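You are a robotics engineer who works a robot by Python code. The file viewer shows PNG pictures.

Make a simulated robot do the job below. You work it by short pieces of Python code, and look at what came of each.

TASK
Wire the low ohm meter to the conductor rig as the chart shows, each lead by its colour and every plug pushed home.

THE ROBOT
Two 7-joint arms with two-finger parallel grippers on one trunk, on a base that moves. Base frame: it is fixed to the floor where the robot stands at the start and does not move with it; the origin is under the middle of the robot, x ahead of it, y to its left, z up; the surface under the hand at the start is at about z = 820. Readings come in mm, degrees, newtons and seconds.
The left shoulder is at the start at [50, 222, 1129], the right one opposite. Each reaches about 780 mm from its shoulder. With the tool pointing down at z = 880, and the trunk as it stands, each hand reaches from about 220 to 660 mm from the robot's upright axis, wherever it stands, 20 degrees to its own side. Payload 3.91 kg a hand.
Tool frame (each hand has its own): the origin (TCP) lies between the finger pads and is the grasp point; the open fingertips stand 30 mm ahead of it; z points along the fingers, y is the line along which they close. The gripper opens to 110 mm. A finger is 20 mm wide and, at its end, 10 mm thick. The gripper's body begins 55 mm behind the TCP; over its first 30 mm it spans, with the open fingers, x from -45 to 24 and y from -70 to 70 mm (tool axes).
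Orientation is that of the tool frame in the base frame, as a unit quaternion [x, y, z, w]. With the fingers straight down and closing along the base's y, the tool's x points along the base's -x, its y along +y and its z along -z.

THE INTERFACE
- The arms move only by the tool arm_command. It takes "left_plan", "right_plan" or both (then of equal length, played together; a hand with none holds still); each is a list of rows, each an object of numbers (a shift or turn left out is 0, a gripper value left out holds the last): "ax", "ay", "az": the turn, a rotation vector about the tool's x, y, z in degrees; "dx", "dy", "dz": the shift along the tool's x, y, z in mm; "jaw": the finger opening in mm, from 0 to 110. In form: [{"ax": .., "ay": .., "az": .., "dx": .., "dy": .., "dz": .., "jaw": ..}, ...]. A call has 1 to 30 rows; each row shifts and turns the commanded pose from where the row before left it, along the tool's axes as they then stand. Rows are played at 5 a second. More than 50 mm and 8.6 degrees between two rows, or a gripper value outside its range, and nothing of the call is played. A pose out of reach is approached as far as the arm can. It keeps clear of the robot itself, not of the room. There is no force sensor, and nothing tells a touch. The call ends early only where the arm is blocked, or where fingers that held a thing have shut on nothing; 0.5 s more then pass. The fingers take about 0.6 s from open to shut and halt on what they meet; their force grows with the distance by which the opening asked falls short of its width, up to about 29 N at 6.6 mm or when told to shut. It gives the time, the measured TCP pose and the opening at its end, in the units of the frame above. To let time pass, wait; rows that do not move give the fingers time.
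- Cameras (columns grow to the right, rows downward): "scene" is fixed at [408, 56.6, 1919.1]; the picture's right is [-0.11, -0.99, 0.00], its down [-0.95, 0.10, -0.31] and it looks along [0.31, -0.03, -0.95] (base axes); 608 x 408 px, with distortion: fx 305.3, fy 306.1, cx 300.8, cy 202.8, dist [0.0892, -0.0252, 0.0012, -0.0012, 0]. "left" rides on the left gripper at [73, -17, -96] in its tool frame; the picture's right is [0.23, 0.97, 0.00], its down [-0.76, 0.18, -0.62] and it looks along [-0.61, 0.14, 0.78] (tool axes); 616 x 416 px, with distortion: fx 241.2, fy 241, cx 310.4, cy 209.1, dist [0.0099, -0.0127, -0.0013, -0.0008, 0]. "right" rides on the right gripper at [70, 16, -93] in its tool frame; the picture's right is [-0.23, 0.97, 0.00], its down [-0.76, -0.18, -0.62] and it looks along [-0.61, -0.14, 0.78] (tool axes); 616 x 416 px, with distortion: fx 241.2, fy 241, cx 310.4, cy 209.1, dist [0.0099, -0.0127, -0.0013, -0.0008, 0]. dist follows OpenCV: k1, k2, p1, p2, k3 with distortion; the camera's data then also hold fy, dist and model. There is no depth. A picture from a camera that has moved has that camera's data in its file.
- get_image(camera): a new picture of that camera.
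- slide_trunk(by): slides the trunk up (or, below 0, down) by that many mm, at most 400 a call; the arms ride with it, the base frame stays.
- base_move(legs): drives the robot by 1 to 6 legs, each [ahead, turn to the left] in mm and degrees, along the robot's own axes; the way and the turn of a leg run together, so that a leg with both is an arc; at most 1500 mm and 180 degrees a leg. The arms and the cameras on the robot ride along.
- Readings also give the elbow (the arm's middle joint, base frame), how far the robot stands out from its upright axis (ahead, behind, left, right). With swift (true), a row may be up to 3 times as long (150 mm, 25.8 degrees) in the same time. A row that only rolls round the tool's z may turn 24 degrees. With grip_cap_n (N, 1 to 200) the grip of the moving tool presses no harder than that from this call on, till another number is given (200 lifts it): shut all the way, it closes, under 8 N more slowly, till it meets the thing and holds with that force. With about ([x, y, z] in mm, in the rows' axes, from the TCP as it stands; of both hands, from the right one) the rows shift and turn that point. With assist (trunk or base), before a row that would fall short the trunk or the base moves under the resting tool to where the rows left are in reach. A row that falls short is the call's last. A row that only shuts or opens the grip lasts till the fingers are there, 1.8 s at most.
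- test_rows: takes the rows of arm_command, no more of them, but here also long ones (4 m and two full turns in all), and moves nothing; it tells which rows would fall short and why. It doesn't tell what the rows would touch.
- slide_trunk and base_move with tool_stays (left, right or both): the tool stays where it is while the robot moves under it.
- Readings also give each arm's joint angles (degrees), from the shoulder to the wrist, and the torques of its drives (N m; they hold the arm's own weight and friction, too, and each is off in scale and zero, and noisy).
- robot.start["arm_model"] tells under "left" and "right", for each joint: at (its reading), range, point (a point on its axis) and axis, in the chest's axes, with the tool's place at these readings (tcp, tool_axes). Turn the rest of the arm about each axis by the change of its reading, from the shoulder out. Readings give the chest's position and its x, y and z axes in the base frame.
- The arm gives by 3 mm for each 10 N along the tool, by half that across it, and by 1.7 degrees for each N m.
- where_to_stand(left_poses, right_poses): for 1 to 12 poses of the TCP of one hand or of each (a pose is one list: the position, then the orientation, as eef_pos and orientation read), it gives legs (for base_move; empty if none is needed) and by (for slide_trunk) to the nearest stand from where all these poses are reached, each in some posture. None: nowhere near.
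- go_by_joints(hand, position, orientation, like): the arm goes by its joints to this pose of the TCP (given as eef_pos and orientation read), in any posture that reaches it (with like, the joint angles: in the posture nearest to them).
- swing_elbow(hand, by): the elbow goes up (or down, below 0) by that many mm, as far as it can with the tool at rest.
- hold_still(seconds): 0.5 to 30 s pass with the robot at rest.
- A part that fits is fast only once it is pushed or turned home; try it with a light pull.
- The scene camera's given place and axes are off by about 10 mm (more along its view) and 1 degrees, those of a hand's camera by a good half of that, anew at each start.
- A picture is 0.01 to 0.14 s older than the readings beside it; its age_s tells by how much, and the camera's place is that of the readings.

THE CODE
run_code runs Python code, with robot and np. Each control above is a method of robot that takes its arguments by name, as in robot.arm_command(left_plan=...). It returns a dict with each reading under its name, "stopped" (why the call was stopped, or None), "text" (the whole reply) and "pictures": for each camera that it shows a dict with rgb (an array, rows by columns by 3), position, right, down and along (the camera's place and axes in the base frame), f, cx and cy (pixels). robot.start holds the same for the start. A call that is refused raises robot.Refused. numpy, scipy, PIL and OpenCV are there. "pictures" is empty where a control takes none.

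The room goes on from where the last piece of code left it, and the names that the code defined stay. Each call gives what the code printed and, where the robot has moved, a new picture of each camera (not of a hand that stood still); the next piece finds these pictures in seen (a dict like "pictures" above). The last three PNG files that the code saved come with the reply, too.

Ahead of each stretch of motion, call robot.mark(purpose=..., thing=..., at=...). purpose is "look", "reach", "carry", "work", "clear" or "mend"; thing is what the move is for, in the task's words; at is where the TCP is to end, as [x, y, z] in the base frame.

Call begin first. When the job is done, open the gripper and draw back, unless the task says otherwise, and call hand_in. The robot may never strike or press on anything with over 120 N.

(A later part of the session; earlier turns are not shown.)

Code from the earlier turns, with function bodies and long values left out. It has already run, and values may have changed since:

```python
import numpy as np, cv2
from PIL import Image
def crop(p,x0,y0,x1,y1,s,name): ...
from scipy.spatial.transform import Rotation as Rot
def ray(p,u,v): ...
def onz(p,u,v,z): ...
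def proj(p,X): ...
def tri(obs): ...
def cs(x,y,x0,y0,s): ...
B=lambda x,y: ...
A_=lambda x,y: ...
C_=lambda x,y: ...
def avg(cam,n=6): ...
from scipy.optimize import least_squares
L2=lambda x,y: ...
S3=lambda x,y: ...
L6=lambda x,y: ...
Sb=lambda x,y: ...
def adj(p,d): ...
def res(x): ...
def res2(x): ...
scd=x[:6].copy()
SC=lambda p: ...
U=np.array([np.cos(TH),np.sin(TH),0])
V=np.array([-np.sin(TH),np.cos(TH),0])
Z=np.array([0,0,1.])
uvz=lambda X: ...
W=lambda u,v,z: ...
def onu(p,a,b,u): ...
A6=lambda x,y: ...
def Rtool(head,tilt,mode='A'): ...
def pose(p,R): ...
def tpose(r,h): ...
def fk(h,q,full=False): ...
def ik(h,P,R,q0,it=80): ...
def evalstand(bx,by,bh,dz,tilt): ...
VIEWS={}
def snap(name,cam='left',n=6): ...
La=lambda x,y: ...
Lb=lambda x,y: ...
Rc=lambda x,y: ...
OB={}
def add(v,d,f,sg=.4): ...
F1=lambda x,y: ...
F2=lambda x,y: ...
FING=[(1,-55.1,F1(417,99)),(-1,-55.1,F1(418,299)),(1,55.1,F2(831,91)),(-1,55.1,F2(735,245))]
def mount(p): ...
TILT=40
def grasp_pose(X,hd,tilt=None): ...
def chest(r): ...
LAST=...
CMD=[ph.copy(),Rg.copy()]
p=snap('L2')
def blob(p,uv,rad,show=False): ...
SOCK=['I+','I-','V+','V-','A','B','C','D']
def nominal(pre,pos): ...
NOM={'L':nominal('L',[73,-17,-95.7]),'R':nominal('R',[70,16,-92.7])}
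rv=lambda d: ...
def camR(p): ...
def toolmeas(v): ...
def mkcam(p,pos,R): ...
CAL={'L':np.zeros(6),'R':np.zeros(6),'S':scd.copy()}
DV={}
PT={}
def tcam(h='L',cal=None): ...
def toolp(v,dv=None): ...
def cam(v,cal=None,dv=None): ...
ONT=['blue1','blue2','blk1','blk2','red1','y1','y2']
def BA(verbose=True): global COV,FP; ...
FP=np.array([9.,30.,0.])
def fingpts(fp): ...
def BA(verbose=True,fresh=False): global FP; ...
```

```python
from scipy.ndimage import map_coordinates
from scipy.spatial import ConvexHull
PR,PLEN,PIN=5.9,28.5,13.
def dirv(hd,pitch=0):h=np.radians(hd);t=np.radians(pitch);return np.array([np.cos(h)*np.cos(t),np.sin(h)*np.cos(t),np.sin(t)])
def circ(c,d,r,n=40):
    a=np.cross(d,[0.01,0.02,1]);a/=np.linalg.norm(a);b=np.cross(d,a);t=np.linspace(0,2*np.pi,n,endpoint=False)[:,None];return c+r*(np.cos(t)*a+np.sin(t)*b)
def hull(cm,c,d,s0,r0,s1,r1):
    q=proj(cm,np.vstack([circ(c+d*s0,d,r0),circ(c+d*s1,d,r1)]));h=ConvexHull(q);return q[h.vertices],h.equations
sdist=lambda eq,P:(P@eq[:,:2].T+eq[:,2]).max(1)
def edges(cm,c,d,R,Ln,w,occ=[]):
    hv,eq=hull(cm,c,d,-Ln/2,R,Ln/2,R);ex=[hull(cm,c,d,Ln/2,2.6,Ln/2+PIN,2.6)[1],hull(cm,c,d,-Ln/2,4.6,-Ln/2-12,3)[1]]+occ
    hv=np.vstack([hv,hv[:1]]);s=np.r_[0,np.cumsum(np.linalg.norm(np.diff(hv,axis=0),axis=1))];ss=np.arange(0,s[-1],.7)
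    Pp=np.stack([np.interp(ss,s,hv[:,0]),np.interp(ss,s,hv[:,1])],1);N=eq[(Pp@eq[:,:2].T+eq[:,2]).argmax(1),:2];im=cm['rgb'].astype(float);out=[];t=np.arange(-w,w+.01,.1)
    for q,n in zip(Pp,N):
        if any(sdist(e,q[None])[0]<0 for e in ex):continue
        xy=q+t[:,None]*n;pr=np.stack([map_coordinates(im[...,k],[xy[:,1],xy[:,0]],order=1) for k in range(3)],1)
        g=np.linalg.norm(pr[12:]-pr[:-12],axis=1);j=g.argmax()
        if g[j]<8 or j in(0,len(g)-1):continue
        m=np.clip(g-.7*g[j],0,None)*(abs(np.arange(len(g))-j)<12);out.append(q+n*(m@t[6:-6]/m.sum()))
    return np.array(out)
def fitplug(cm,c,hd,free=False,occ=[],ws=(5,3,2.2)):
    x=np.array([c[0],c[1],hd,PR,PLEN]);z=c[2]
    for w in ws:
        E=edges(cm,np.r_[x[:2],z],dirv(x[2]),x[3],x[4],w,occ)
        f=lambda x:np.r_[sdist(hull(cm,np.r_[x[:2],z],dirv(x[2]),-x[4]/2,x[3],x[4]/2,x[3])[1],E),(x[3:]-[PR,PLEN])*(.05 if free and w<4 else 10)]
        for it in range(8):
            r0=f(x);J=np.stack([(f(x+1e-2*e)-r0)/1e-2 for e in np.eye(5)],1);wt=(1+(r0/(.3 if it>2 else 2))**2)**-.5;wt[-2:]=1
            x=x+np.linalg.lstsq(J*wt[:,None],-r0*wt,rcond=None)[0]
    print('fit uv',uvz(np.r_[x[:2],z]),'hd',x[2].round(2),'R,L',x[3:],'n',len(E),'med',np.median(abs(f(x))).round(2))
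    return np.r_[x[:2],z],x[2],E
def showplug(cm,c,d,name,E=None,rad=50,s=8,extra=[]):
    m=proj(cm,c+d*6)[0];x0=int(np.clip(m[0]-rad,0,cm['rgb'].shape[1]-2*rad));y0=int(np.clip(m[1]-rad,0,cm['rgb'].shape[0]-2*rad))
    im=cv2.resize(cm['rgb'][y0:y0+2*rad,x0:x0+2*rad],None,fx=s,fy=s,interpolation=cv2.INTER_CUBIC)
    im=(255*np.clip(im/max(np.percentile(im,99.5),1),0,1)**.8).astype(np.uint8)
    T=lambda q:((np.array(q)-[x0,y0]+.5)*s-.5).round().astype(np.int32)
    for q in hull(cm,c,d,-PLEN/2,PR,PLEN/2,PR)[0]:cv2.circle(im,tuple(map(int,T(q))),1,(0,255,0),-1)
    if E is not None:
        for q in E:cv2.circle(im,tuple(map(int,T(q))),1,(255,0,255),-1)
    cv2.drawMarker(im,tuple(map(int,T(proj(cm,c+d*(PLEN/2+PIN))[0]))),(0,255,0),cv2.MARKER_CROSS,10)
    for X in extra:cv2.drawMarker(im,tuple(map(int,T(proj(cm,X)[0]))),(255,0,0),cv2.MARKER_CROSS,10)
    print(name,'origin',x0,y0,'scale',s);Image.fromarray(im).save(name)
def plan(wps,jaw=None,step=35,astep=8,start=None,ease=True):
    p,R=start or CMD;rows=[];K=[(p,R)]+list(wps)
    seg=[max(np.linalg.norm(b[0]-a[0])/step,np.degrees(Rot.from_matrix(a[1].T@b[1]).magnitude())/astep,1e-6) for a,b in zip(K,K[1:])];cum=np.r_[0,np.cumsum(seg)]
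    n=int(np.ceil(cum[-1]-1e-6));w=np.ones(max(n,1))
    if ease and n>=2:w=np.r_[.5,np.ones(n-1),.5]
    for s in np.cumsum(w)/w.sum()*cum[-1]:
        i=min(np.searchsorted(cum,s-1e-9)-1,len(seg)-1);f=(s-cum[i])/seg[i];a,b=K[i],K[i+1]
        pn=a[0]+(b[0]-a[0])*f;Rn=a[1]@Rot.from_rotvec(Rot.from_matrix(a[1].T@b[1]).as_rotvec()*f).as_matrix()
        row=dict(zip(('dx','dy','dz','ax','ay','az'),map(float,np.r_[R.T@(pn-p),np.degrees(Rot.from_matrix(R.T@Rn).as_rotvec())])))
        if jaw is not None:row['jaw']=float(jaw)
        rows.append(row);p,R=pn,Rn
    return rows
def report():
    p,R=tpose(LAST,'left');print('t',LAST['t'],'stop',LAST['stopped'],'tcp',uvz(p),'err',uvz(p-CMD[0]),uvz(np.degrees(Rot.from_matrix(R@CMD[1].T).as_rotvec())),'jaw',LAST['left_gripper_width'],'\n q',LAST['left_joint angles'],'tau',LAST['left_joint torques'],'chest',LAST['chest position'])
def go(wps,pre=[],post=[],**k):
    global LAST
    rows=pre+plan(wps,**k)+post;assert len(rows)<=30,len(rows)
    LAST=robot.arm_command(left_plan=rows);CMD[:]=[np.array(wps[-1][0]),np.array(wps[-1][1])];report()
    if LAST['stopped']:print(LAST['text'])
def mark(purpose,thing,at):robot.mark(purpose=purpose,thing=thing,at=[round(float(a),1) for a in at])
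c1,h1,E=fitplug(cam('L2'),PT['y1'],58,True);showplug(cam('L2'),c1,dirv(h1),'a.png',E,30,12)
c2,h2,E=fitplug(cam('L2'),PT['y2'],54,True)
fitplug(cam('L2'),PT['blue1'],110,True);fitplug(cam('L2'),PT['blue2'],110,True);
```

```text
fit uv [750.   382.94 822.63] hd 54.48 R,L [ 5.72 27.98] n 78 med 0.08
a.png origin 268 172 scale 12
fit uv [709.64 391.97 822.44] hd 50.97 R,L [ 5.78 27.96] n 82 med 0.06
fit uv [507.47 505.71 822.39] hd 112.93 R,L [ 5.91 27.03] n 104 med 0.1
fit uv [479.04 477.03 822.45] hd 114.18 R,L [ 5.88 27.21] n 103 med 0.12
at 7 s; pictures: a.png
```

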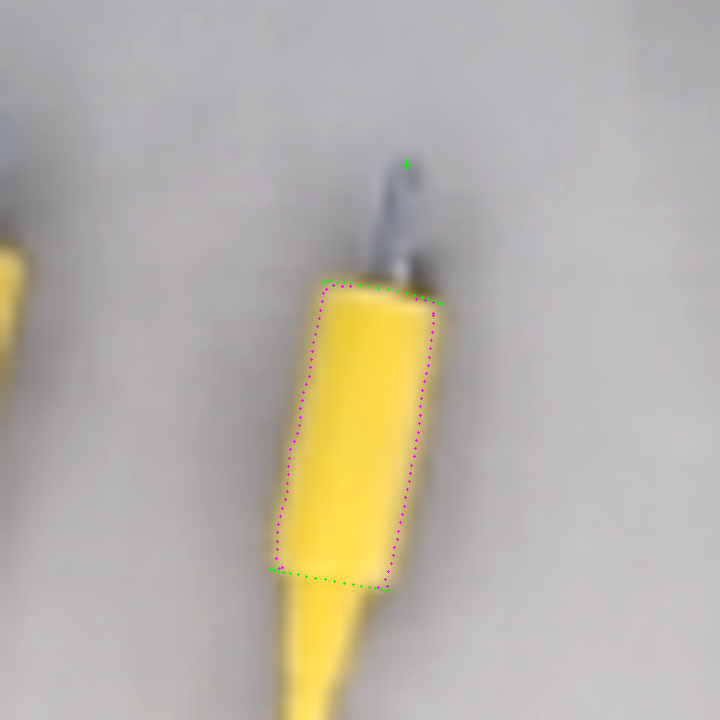

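```python
PR,PLEN,PIN=5.9,28.,14.
def gp(c,hd,f=16.5,up=24.6):return c-dirv(hd)*f+Z*up,Rtool(hd,TILT,'B')
pg,Rg=gp(c1,h1);mark('reach','yellow lead, first plug',pg)
go([(pg+Z*30,Rg)],jaw=32)
p=snap('L3');crop(p,0,0,616,330,2,'a.png')
c1,h1,E=fitplug(cam('L3'),c1,h1,True);showplug(cam('L3'),c1,dirv(h1),'b.png',E,50,8)
for n in SOCK[:5]:print(n,proj(cam('L3'),PT[n]))
```

```text
t 8.2 stop None tcp [746.   367.18 877.4 ] err [0.69 0.06 0.17] [ 0.04  0.24 -0.07] jaw 32.3 
 q [93.3, 36.3, -115.5, 85.5, -118.9, 89.6, 127.0] tau [19.47, -0.22, 5.47, -0.92, -0.43, 0.39, 0.03] chest [222.4, -34.6, 1128.6]
fit uv [749.85 382.78 822.63] hd 54.54 R,L [ 6.03 28.  ] n 129 med 0.09
b.png origin 255 137 scale 8
I+ [[392.23 -84.84]]
I- [[399.7  -27.23]]
V+ [[406.54  33.79]]
V- [[412.93  95.4 ]]
A [[427.34 235.22]]
at 8 s; pictures: scene, left, a.png, b.png
```

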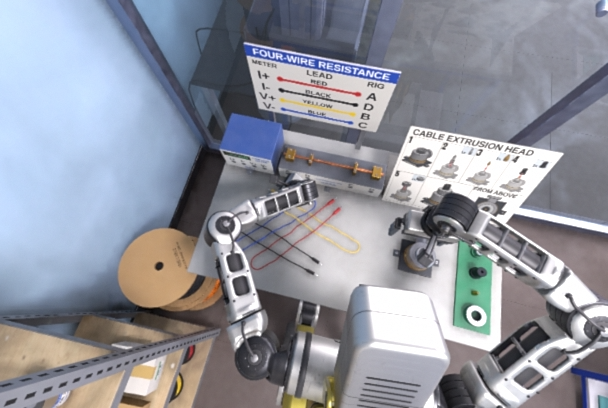

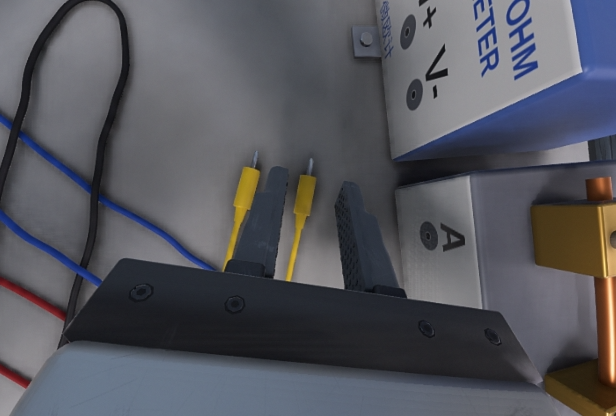

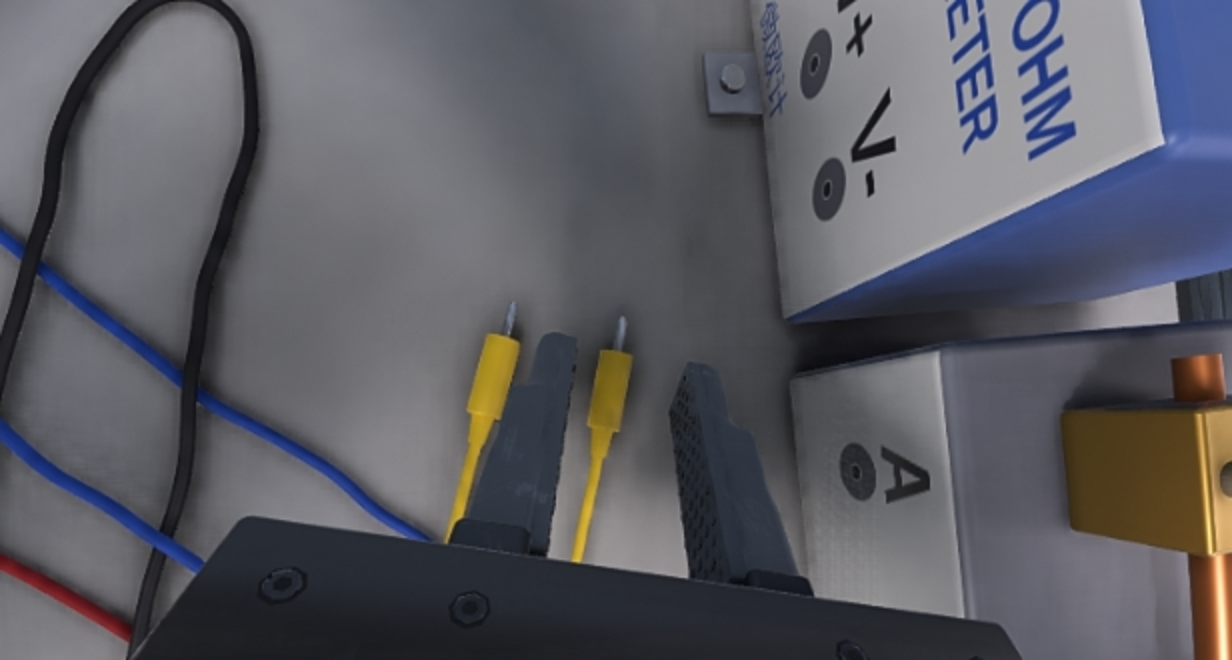

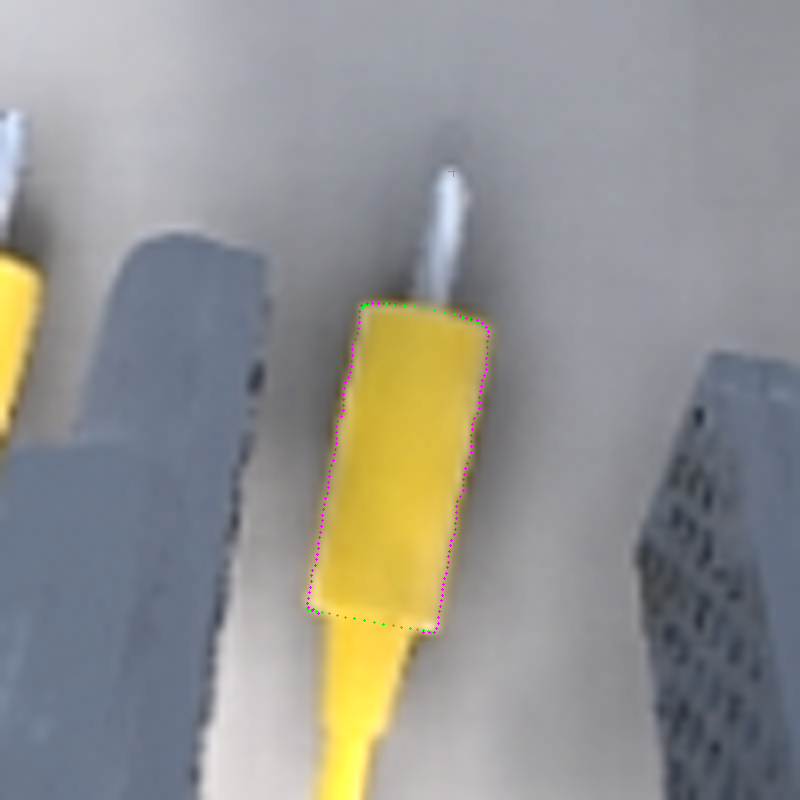

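```python
RR=9.5
def ring(cm,X,occ=[],ws=(4,2.2,1.8),show=True):
    x=np.array([0,0,RR]);g=cm['rgb'].astype(float).mean(2);th=np.linspace(0,2*np.pi,90,endpoint=False)
    cir=lambda x:X+(x[0]+x[2]*np.cos(th))[:,None]*V+(x[1]+x[2]*np.sin(th))[:,None]*Z
    for w in ws:
        Q=proj(cm,cir(x));T=np.roll(Q,-1,0)-np.roll(Q,1,0);N=np.stack([T[:,1],-T[:,0]],1);N/=np.linalg.norm(N,axis=1)[:,None];N*=np.sign(((Q-Q.mean(0))*N).sum(1))[:,None]
        t=np.arange(-w,w+.01,.1);E=[]
        for q,n in zip(Q,N):
            if not(4<q[0]<611 and 4<q[1]<411) or any(sdist(e,q[None])[0]<2 for e in occ):continue
            xy=q+t[:,None]*n;pr=map_coordinates(g,[xy[:,1],xy[:,0]],order=1);d=pr[12:]-pr[:-12];j=d.argmax()
            if d[j]<8 or j in(0,len(d)-1):continue
            m=np.clip(d-.7*d[j],0,None)*(abs(np.arange(len(d))-j)<12);E.append(q+n*(m@t[6:-6]/m.sum()))
        E=np.array(E)
        if len(E)<25:return None
        f=lambda x:np.r_[sdist(ConvexHull(proj(cm,cir(x))).equations,E),(x[2]-RR)*(5 if w>3 else .1)]
        for it in range(6):
            r0=f(x);J=np.stack([(f(x+1e-2*e)-r0)/1e-2 for e in np.eye(3)],1);wt=(1+(r0/(.3 if it>2 else 2))**2)**-.5;x=x+np.linalg.lstsq(J*wt[:,None],-r0*wt,rcond=None)[0]
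    return proj(cm,X+x[0]*V+x[1]*Z)[0],x,len(E),np.median(abs(f(x))).round(2)
def addrings(v,ns,occ=[],sg=.15,ws=(4,2.2,1.8)):
    for n in ns:
        r=ring(cam(v),PT[n],occ,ws);print(v,n,r)
        if r and r[3]<.25:OB[n][v]=(*r[0],sg)
def addplug(v,n,c,hd,occ=[]):
    c,hd,E=fitplug(cam(v),c,hd,True,occ);OB.setdefault(n,{})[v]=(*proj(cam(v),c)[0],.15);return c,hd
addrings('L3',['V+','V-','A']);addrings('L2',SOCK[:5],ws=(2.2,1.8))
for v in('L2','L3'):addplug(v,'y1',c1,h1);addplug(v,'y2',c2,h2)
addplug('L2','blue1',PT['blue1'],113);addplug('L2','blue2',PT['blue2'],114)
G=lambda x,y:cs(x,y,255,137,8)
FING+=[(1,-16.1,G(268,256)),(1,16.1,G(710,350)),(-1,16.1,G(635,548))]
BA()
```

```text
L3 V+ (array([407.13,  32.06]), array([0.52, 0.82, 9.17]), 90, np.float64(0.06))
L3 V- (array([413.63,  94.6 ]), array([0.12, 0.82, 9.16]), 90, np.float64(0.06))
L3 A (array([427.94, 235.41]), array([-0.07,  0.6 ,  9.21]), 90, np.float64(0.08))
L2 I+ (array([349.52,  39.18]), array([0.1 , 0.12, 9.15]), 90, np.float64(0.09))
L2 I- (array([353.26,  76.09]), array([ 0.11, -0.08,  8.99]), 90, np.float64(0.06))
L2 V+ (array([357.07, 112.95]), array([0.21, 0.06, 9.11]), 90, np.float64(0.07))
L2 V- (array([360.74, 149.91]), array([-0.03, -0.21,  9.  ]), 90, np.float64(0.07))
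L2 A (array([369.2 , 232.67]), array([-0.06, -0.21,  9.03]), 90, np.float64(0.08))
fit uv [749.99 382.9  822.63] hd 54.57 R,L [ 5.73 27.98] n 79 med 0.07
fit uv [709.64 391.97 822.44] hd 50.94 R,L [ 5.78 27.95] n 82 med 0.06
fit uv [749.85 382.78 822.63] hd 54.57 R,L [ 6.03 28.03] n 130 med 0.09
fit uv [709.38 391.6  822.44] hd 50.4 R,L [ 5.97 28.16] n 135 med 0.09
fit uv [507.43 505.75 822.39] hd 112.9 R,L [ 5.91 26.92] n 105 med 0.12
fit uv [479.03 477.05 822.45] hd 114.16 R,L [ 5.88 27.18] n 103 med 0.12
chi2 66.0 124 L [ 6.01 -2.88  0.98  0.31  0.2  -0.43] [0.56 0.33 0.86 0.12 0.1  0.1 ] FP [ 9.52 29.97 -0.68] zplug 825.58
L0 [ 0.01  0.06  0.06  0.05 -0.03  0.04] max blue2 [0.63 0.17]
L1 [-0.08  0.15 -0.19  0.    0.07  0.14] max blue1 [-0.58  0.3 ]
L2 [ 0.25 -0.32  0.4   0.03  0.06  0.06] max y2 [0.04 0.1 ]
L3 [-0.08 -0.   -0.34 -0.01  0.03 -0.06] max y2 [ 0.   -0.05]
R0 [ 0.13  0.07  0.23  0.03 -0.07 -0.1 ] max scrR [-0.93 -0.29]
R1 [-0.23  0.04 -0.13 -0.02  0.08  0.11] max y1 [-0.76 -0.05]
S0 None max blk2 [0.6  0.24]
I+ [822.31 558.24 857.55] [0.96 0.88 1.25]
I- [822.2  518.03 857.55] [0.87 0.73 1.25]
V+ [822.09 477.91 857.55] [0.79 0.62 1.25]
V- [821.97 437.72 857.54] [0.73 0.53 1.25]
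A [821.7  347.34 857.59] [0.59 0.49 1.16]
B [821.64 272.19 857.59] [0.67 0.56 1.16]
C [821.5  112.3  857.59] [0.97 0.76 1.16]
D [821.43  37.08 857.59] [1.14 0.82 1.16]
blue1 [506.55 504.98 825.48] [0.79 0.81 1.19]
blue2 [478.01 476.3  825.49] [0.81 0.82 1.19]
blk1 [537.7  178.11 825.55] [0.97 0.9  1.21]
blk2 [495.8  186.4  825.55] [0.9  0.9  1.21]
red1 [760.89 168.35 825.61] [1.05 0.74 1.21]
y1 [749.27 382.48 825.78] [0.5  0.46 1.19]
y2 [709.03 391.31 825.59] [0.48 0.48 1.19]
[ 0.02 -0.05 -0.27 -0.21 -0.42  0.18  0.08  0.98  0.18 -0.12 -0.01 -0.16
  0.08 -0.39]
at 8 s; pictures: none, as the robot has not moved
```

```python
RR=9.15;PR=6.0
c1=PT['y1'].copy();pg,Rg=gp(c1,54.6)
go([(pg,Rg)],step=14)
def jaw(w,n=1):
    global LAST
    LAST=robot.arm_command(left_plan=[{'jaw':w}]*n);report()
p=snap('L4');addrings('L4',['V+','V-','A']);addplug('L4','y1',c1,54.6)
jaw(0)
p=snap('L5');addrings('L5',['V+','V-','A']);BA(False);print(DV['L4'],DV['L5'])
showplug(cam('L4'),PT['y1'],dirv(54.6),'a.png');showplug(cam('L5'),PT['y1'],dirv(54.6),'b.png')
```

```text
t 9.2 stop None tcp [744.31 365.96 851.5 ] err [-0.3  -0.69  1.12] [ 0.04  0.24 -0.18] jaw 32.3 
 q [90.8, 34.7, -117.6, 83.3, -119.7, 86.6, 128.9] tau [19.32, -0.4, 5.41, -0.79, -0.39, 0.63, 0.05] chest [221.2, -34.1, 1129.8]
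L4 V+ (array([433.63,  -5.46]), array([ 1.53, -1.22,  9.2 ]), 32, np.float64(0.03))
L4 V- (array([442.07,  68.83]), array([ 1.02, -1.03,  9.22]), 90, np.float64(0.06))
L4 A (array([459.37, 238.09]), array([-0.02, -0.88,  9.3 ]), 90, np.float64(0.08))
fit uv [748.22 382.57 825.78] hd 54.61 R,L [ 6.03 27.91] n 153 med 0.11
t 9.8 stop None tcp [745.05 367.17 851.1 ] err [0.44 0.52 0.72] [-0.02  0.28  0.21] jaw 10.1 
 q [90.7, 34.7, -117.4, 83.0, -119.5, 86.8, 129.0] tau [19.72, -1.03, 5.39, -0.87, -0.4, 0.6, 0.03] chest [221.2, -34.0, 1129.8]
L5 V+ (array([436.36,  -3.75]), array([ 1.04, -0.22,  9.32]), 35, np.float64(0.07))
L5 V- (array([444.02,  71.24]), array([ 0.73, -0.28,  9.12]), 90, np.float64(0.08))
L5 A (array([459.87, 240.75]), array([ 0.43, -0.35,  9.24]), 90, np.float64(0.07))
chi2 72.6 138 L [ 6.01 -2.83  0.9   0.32  0.2  -0.43] [0.55 0.32 0.86 0.12 0.1  0.1 ] FP [ 9.52 29.93 -0.69] zplug 825.93
[ 0.62 -0.19 -0.15  0.06 -0.02 -0.05] [-0.07 -0.29  0.03 -0.08  0.02 -0.01]
a.png origin 261 131 scale 8
b.png origin 262 132 scale 8
at 10 s; pictures: scene, left, a.png, b.png
```

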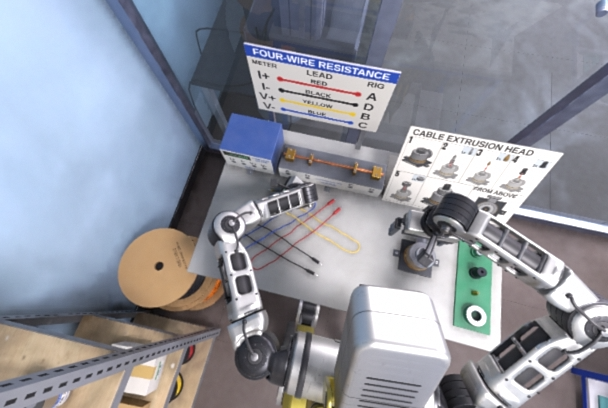

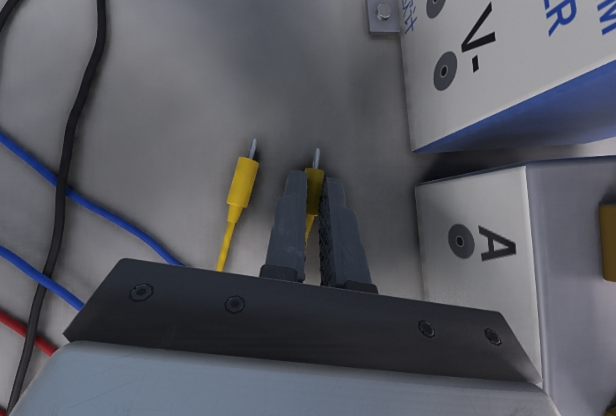

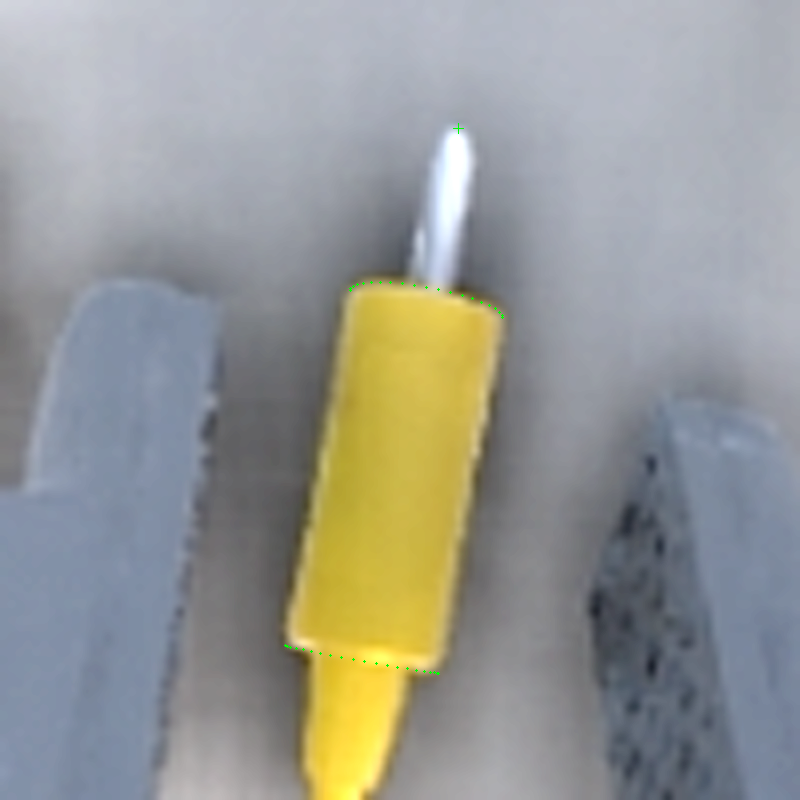

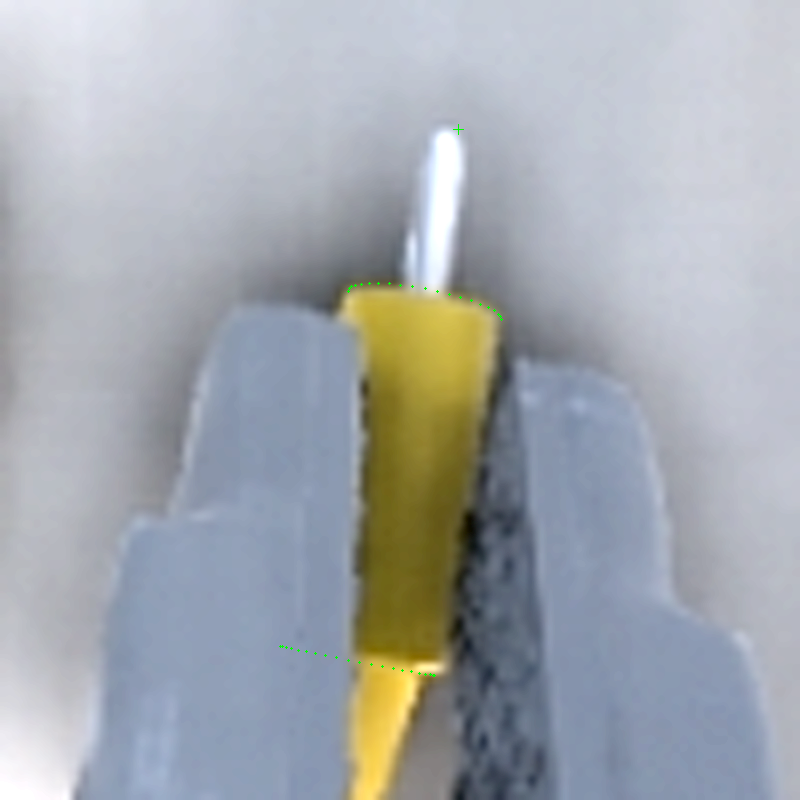

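```python
RV=Rtool(0,TILT,'B')
def vcam(v):
    t=tcam();return mkcam(VIEWS[v],RV@t['position'],RV@camR(t))
OCC=[ConvexHull(np.array([[285,169],[308.6,171],[308.3,222],[270,222]])).equations]
def inhand(v,up,name=None):
    cm=vcam(v);c,hd,E=fitplug(cm,np.array([16.5,0,-up]),0,False,OCC,ws=(4,2.5,2))
    if name:showplug(cm,c,dirv(hd),name,E,45,9)
    print('inhand',c,hd.round(2));return RV.T@c,RV.T@dirv(hd)
tp,tR=toolp('L5');print(RV@tR.T@(PT['y1']-tp),RV@tR.T@dirv(54.6)*57.3)
UP=-(RV@tR.T@(PT['y1']-tp))[2]
cT,dT=inhand('L5',UP)
HD=-19.07
def ins_pose(n,gap,yaw=0,dv=0,dz=0):
    R=Rtool(HD+yaw,TILT,'B');tip=cT+dT*(PLEN/2+PIN);return PT[n]-U*gap+V*dv+Z*dz-R@tip,R
yaw=-np.degrees(np.arcsin((RV@dT)[1]))
tgt=ins_pose('B',20,yaw);mark('carry','yellow lead, first plug to rig socket B',ins_pose('B',0,yaw)[0])
go([(CMD[0]+Z*28-V*12-U*4,Rtool(50,TILT,'B')),(W(738,300,889),Rtool(0,TILT,'B')),tgt],step=28)
p=snap('L6');addrings('L6',['A','B','C','V-']);BA(False);print(DV['L6'])
cT,dT=inhand('L6',UP,'a.png')
def tiperr(v,n):
    tp,tR=toolp(v);e=uvz(tp+tR@(cT+dT*(PLEN/2+PIN))-PT[n]);print('tip-socket',e,'dir',uvz(tR@dT)[1:]*57.3,'tcp-cmd',uvz(tp-CMD[0]));return e
tiperr('L6','B')
```

```text
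[ 16.51   0.64 -23.65] [57.3  -0.25  0.19]
fit uv [ 15.41   5.38 -23.65] hd 3.03 R,L [ 6.01 27.99] n 74 med 0.23
inhand [ 16.32   0.07 -23.65] 3.03
t 11.1 stop stopped in row 5 (left hand): the held thing left the tool; the commanded pose is now the measured one tcp [741.07 334.81 882.1 ] err [-15.88  61.57   0.55] [ 0.21  0.1  54.42] jaw 0.0 
 q [96.4, 40.2, -118.3, 98.9, -126.9, 81.9, 118.7] tau [18.67, -0.36, 5.62, -0.53, -0.49, 0.45, 0.03] chest [221.2, -34.0, 1129.8]
t: 11.1
left_eef_pos: [809.7, 75.3, 882.1]
left_orientation: [0.903, 0.261, 0.328, -0.097]
left_gripper_width: 0.0
left_joint angles: [96.4, 40.2, -118.3, 98.9, -126.9, 81.9, 118.7]
left_joint torques: [18.67, -0.36, 5.62, -0.53, -0.49, 0.45, 0.03]
left_elbow: [621.0, 256.9, 1147.5]
right_eef_pos: [564.0, -250.3, 1150.0]
right_orientation: [0.157, 0.988, 0.0, 0.0]
right_gripper_width: 110.1
right_joint angles: [125.0, 30.3, -94.6, 96.9, -58.3, 99.3, -112.0]
right_joint torques: [11.06, -0.27, 6.03, -2.66, -0.03, -0.04, 0.0]
right_elbow: [369.0, -456.1, 1283.3]
left joints allow a turn about the tool's z of: [300.0, -60.0]
trunk travel left (down, up): [-372.0, 110.0]
robot x, y, heading: [221.2, -34.8, -18.0]
stands out: [557.0, 293.0, 473.0, 416.0]
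chest position: [221.2, -34.0, 1129.8]
chest axes: [[0.9514, -0.3081, 0.0001], [0.3081, 0.9514, 0.0], [0.0, 0.0, 1.0]]
stopped in row 5 (left hand): the held thing left the tool; the commanded pose is now the measured one
L6 A (array([405.99, 142.89]), array([-0.74, -0.28,  9.12]), 90, np.float64(0.07))
L6 B (array([454.88, 243.4 ]), array([-1.2 , -0.87,  9.12]), 90, np.float64(0.05))
L6 C None
L6 V- (array([343.99,  15.64]), array([-1.3 ,  0.09,  9.  ]), 66, np.float64(0.06))
chi2 77.8 144 L [ 6.05 -2.83  0.72  0.33  0.22 -0.43] [0.54 0.31 0.85 0.11 0.09 0.1 ] FP [ 9.53 29.88 -0.73] zplug 825.99
[ 0.02  0.45  0.42  0.01 -0.03  0.15]
Traceback (most recent call last):
  File "code19", line 6, in inhand
    cm=vcam(v);c,hd,E=fitplug(cm,np.array([16.5,0,-up]),0,False,OCC,ws=(4,2.5,2))
                      ~~~~~~~^^^^^^^^^^^^^^^^^^^^^^^^^^^^^^^^^^^^^^^^^^^^^^^^^^^^
  File "code15", line 27, in fitplug
    r0=f(x);J=np.stack([(f(x+1e-2*e)-r0)/1e-2 for e in np.eye(5)],1);wt=(1+(r0/(.3 if it>2 else 2))**2)**-.5;wt[-2:]=1
  File "code15", line 25, in <lambda>
    f=lambda x:np.r_[sdist(hull(cm,np.r_[x[:2],z],dirv(x[2]),-x[4]/2,x[3],x[4]/2,x[3])[1],E),(x[3:]-[PR,PLEN])*(.05 if free and w<4 else 10)]
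                     ~~~~~^^^^^^^^^^^^^^^^^^^^^^^^^^^^^^^^^^^^^^^^^^^^^^^^^^^^^^^^^^^^^^^^^^
  File "code15", line 9, in <lambda>
    sdist=lambda eq,P:(P@eq[:,:2].T+eq[:,2]).max(1)
                       ~^~~~~~~~~~~
ValueError: matmul: Input operand 1 has a mismatch in its core dimension 0, with gufunc signature (n?,k),(k,m?)->(n?,m?) (size 2 is different from 0)
at 11 s; pictures: scene, left
```

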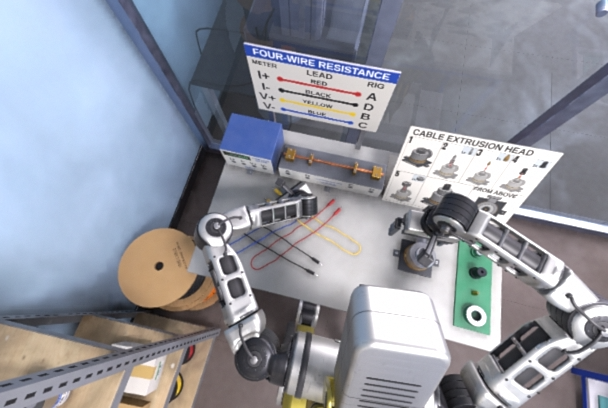

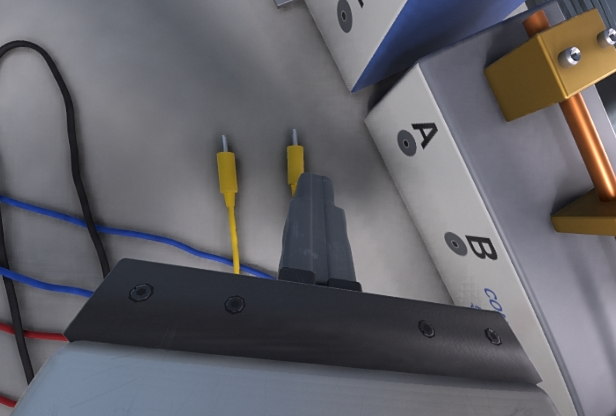

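```python
CMD[:]=tpose(LAST,'left')
for v in('L3','L4','L5','L6'):
    p=VIEWS[v];print(v,uvz(p['tp']),uvz(toolmeas(v)[0]),uvz(toolp(v)[0]),mount(p)[0])
cm=cam('L6');c0=onz(cm,295,165,826);print(uvz(c0))
occ=[ConvexHull(np.array([[298,172],[340,172],[340,230],[285,230]])).equations]
c1,h1,E=fitplug(cm,c0,50,False,occ);showplug(cm,c1,dirv(h1),'a.png',E)
print(uvz(PT['y1']));fitplug(cm,PT['y2'],50,True)
crop(VIEWS['L5'],255,140,385,300,6,'b.png')
im=VIEWS['L4']['rgb'][160:300,255:410];im=(255*np.clip(im/130.,0,1)).astype(np.uint8);crop(im,0,0,155,140,7,'c.png')
```

```text
L3 [746.   367.18 877.4 ] [745.94 366.61 876.55] [745.56 366.61 876.23] [ 71.07 -16.79 -95.09]
L4 [744.31 365.96 851.5 ] [744.44 365.77 850.24] [745.14 365.69 849.99] [ 71.31 -16.63 -93.85]
L5 [745.05 367.17 851.1 ] [744.94 366.89 849.8 ] [745.02 366.48 849.71] [ 70.89 -17.14 -94.05]
L6 [741.07 334.81 882.1 ] [739.93 334.15 881.55] [739.81 334.59 881.97] [ 70.44 -17.95 -96.41]
[754.03 371.35 826.  ]
fit uv [753.86 370.74 826.  ] hd 45.0 R,L [ 6.01 28.  ] n 104 med 0.07
a.png origin 244 107 scale 8
[748.86 382.43 826.18]
fit uv [707.6  388.03 826.01] hd 48.57 R,L [ 5.95 27.52] n 132 med 0.09
at 11 s; pictures: a.png, b.png, c.png
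```

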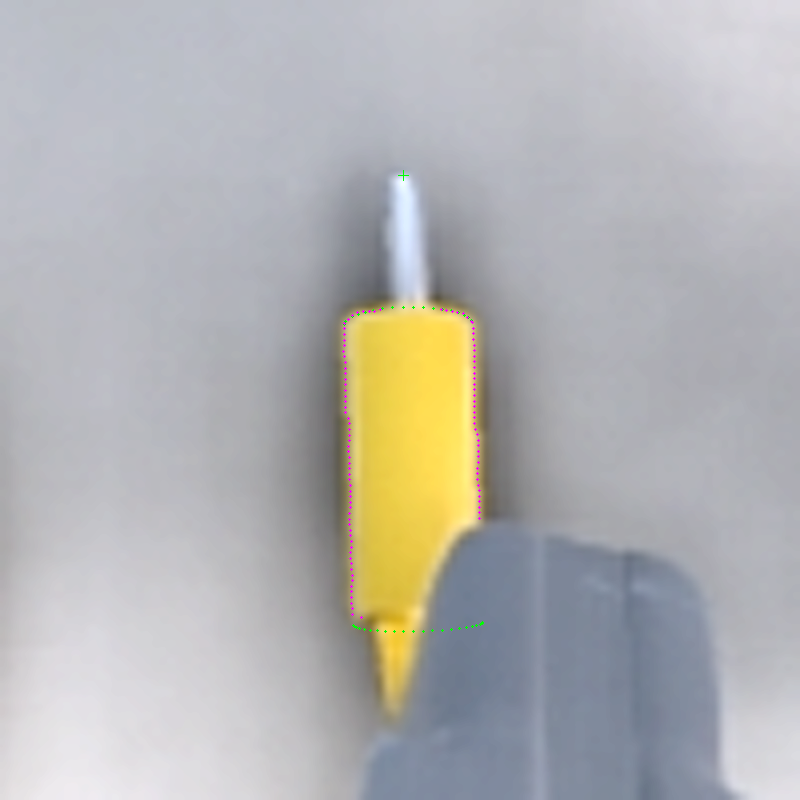

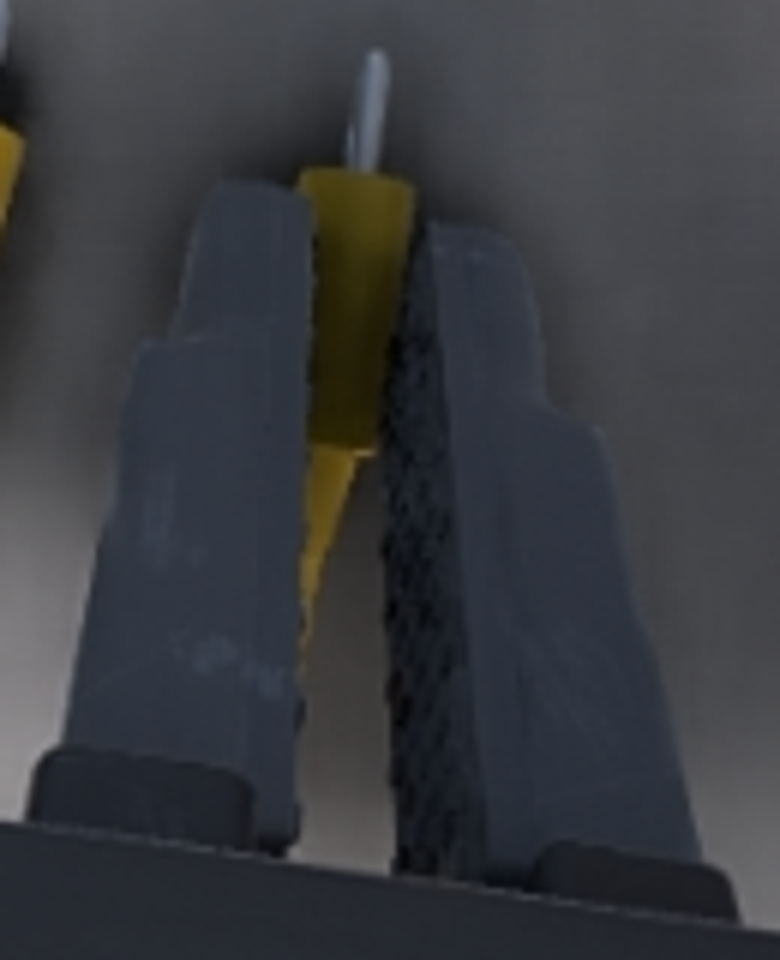

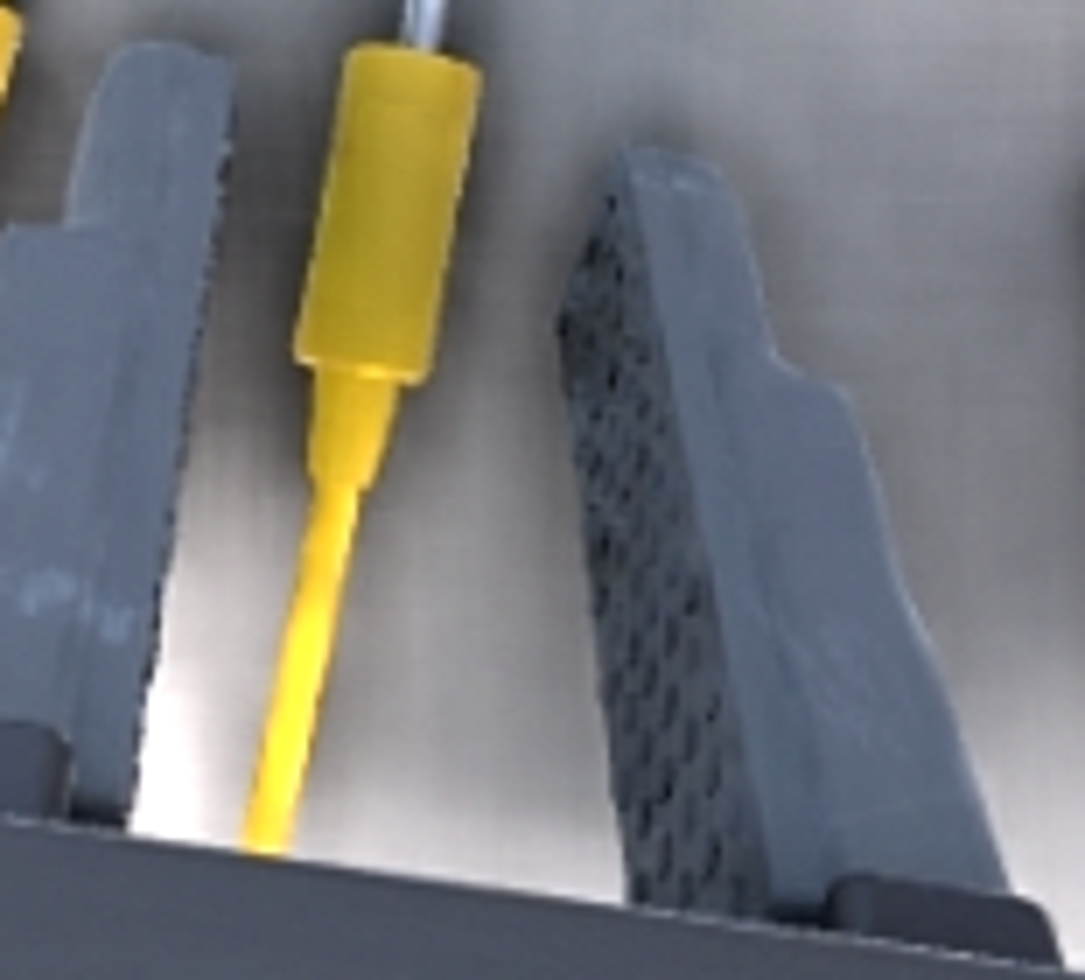

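```python
pg,Rg=gp(c1,h1,16.0,22.8);mark('mend','yellow lead, first plug',pg)
go([(pg+Z*16,Rg),(pg,Rg)],jaw=28,step=9,astep=4)
p=snap('L7');addrings('L7',['V-','A','B']);BA(False);print(DV['L7'],uvz(toolp('L7')[0]),uvz(pg),mount(p)[0])
c1,h1,E=fitplug(cam('L7'),c1,h1,True);showplug(cam('L7'),c1,dirv(h1),'a.png',E)
```

```text
t 13.0 stop None tcp [746.38 357.47 848.2 ] err [-0.47  1.11 -0.6 ] [0.01 0.14 0.1 ] jaw 28.2 
 q [90.8, 36.8, -117.3, 88.5, -124.7, 83.7, 124.9] tau [19.05, 0.24, 5.39, -0.95, -0.4, 0.34, 0.0] chest [221.2, -34.0, 1129.8]
L7 V- (array([413.45,  27.67]), array([0.62, 0.14, 9.09]), 90, np.float64(0.06))
L7 A (array([456.17, 196.3 ]), array([0.82, 0.14, 9.15]), 90, np.float64(0.06))
L7 B None
chi2 79.9 148 L [ 5.99 -2.84  0.73  0.32  0.23 -0.43] [0.54 0.31 0.85 0.11 0.09 0.1 ] FP [ 9.53 29.87 -0.71] zplug 825.91
[-0.34 -0.52  0.06 -0.01 -0.   -0.02] [745.77 355.86 848.72] [746.85 356.36 848.8 ] [ 71.91 -16.92 -97.82]
fit uv [753.95 371.26 826.  ] hd 44.8 R,L [ 5.99 27.74] n 153 med 0.1
a.png origin 264 130 scale 8
at 13 s; pictures: scene, left, a.png
```

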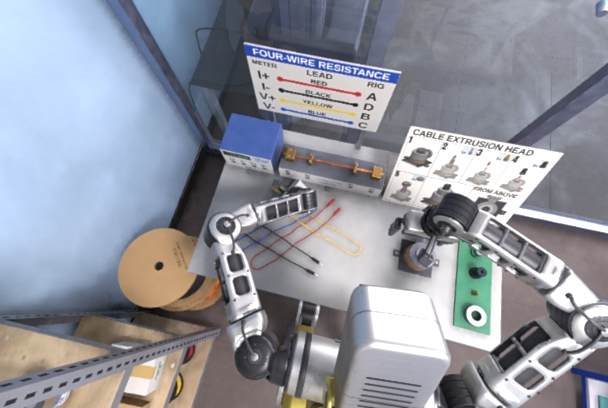

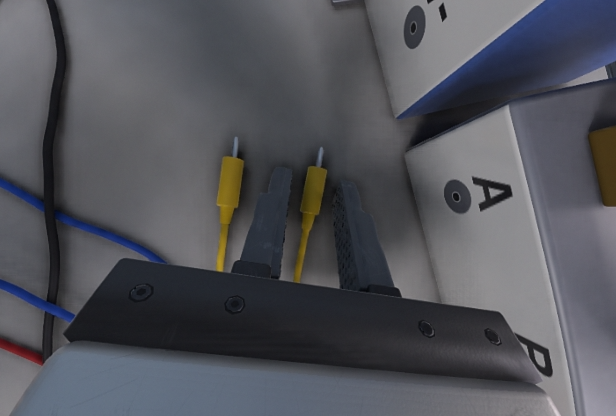

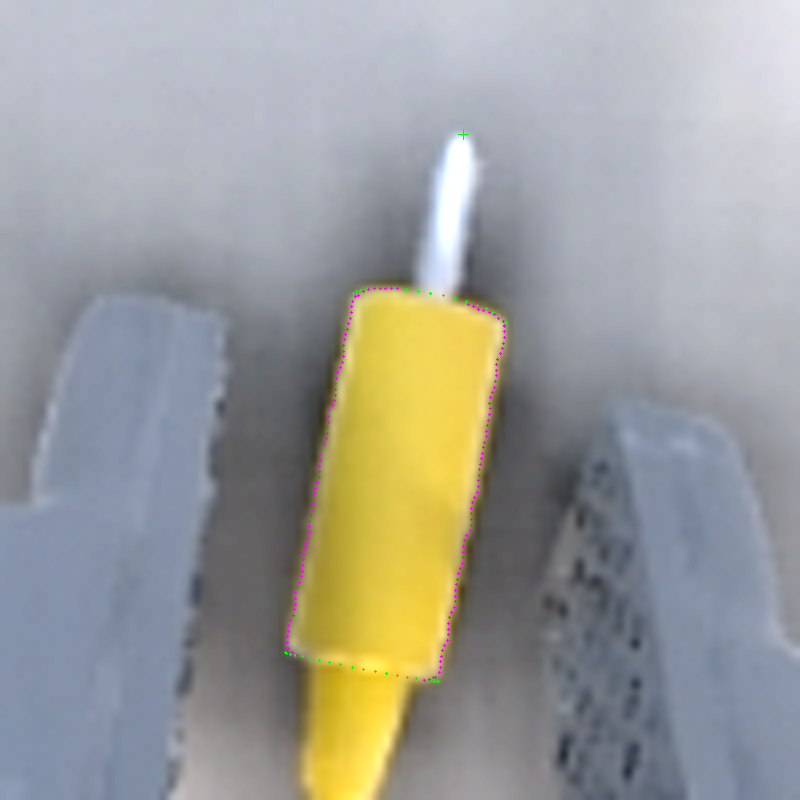

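```python
def loc(v,ns,occ=[],ws=(4,2.2,1.8),keep=False):
    ob=[]
    for n in ns:
        r=ring(cam(v),PT[n],occ,ws)
        if r and r[3]<.25:
            ob.append((n,r[0]));print(' ',n,r[1],r[2],r[3],end='')
            if keep:OB[n][v]=(*r[0],.15)
    if ob:
        f=lambda e:np.r_[((proj(cam(v,None,{v:e}),[PT[n] for n,_ in ob])-[q for _,q in ob])/.15).ravel(),e/[.7,.7,.7,.12,.12,.12]]
        s=least_squares(f,np.zeros(6)+1e-2,diff_step=None,method='lm');DV[v]=s.x;print('\n',v,'dv',s.x,'chi2',round(2*s.cost,1))
    tp,tR=toolp(v);print(' tcp',uvz(tp),'-cmd',uvz(tp-CMD[0]),uvz(np.degrees(Rot.from_matrix(tR@CMD[1].T).as_rotvec())))
go([(CMD[0]-Z*1.5,CMD[1])]);p=snap('L8');loc('L8',['V-','A'])
```

```text
t 13.3 stop None tcp [746.48 357.51 848.2 ] err [-0.38  1.15  0.9 ] [-0.07  0.13 -0.08] jaw 28.0 
 q [90.7, 36.8, -117.3, 88.5, -124.7, 83.7, 124.9] tau [17.05, -0.98, 5.21, -0.9, -0.38, 0.3, 0.06] chest [221.1, -34.1, 1129.8]
  V- [0.4  0.21 9.07] 90 0.08  A [0.61 0.23 9.15] 90 0.07
 L8 dv [-0.38 -0.45  0.03 -0.   -0.   -0.01] chi2 0.7
 tcp [745.82 355.93 848.7 ] -cmd [-1.03 -0.42  1.4 ] [-0.05  0.13  0.02]
at 13 s; pictures: scene
```

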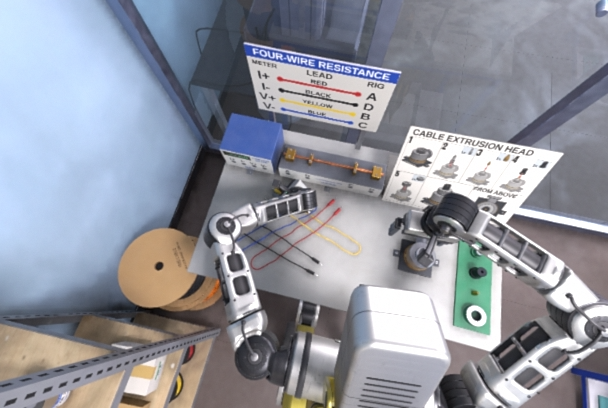

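```python
c1,h1,E=fitplug(cam('L8'),c1,h1,False);tp,tR=toolp('L8');rel=RV@tR.T@(c1-tp);print(rel)
side=np.cross(Z,dirv(h1))
go([(CMD[0]+Z*1.5+side*rel[1],CMD[1])],post=[{'jaw':0}])
p=snap('L9');loc('L9',['V-','A']);cT,dT=inhand('L9',22.8,'a.png')
mark('carry','yellow lead, first plug to rig socket B',ins_pose('B',0)[0])
go([(CMD[0]+Z*10,CMD[1])],step=4)
p=snap('L10');loc('L10',['V-','A']);cT,dT=inhand('L10',22.8,'b.png')
```

```text
fit uv [753.9  371.21 826.  ] hd 44.77 R,L [ 5.99 27.99] n 155 med 0.11
[ 17.31  -0.61 -22.67]
t 14.0 stop None tcp [746.38 357.16 848.2 ] err [-1.01  1.07 -0.6 ] [ 0.02 -0.13 -0.1 ] jaw 10.7 
 q [90.7, 36.8, -117.3, 88.6, -124.8, 83.7, 125.0] tau [18.8, 0.12, 5.28, -0.75, -0.38, 0.53, 0.02] chest [221.2, -34.1, 1129.7]
  V- [0.35 0.49 9.06] 90 0.06  A [0.64 0.4  9.13] 90 0.07
 L9 dv [-0.46 -0.48 -0.08 -0.02  0.01  0.01] chi2 1.0
 tcp [745.75 355.65 848.56] -cmd [-1.65 -0.44 -0.24] [-0.02 -0.02  0.03]
fit uv [ 16.36   5.86 -22.8 ] hd -0.37 R,L [ 5.99 27.99] n 89 med 0.12
a.png origin 268 135 scale 9
inhand [ 17.38   0.22 -22.8 ] -0.37
t 15.2 stop None tcp [747.02 357.16 858.5 ] err [-0.38  1.07 -0.3 ] [ 0.02 -0.13 -0.1 ] jaw 10.7 
 q [91.8, 37.4, -116.8, 89.6, -124.2, 84.6, 124.5] tau [19.26, 0.01, 5.54, -0.8, -0.42, 0.64, 0.01] chest [221.2, -34.0, 1129.8]
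  V- [-0.55  1.62  8.94] 90 0.06  A [0.61 1.53 9.05] 90 0.08
 L10 dv [-1.2  -0.04 -0.05 -0.01  0.01  0.03] chi2 3.1
 tcp [745.7  355.83 858.19] -cmd [-1.69 -0.26 -0.61] [-0.   -0.08  0.07]
fit uv [ 16.38   5.77 -22.8 ] hd -0.34 R,L [ 6.01 27.99] n 89 med 0.19
b.png origin 268 135 scale 9
inhand [ 17.37   0.12 -22.8 ] -0.34
at 16 s; pictures: scene, left, a.png, b.png
```

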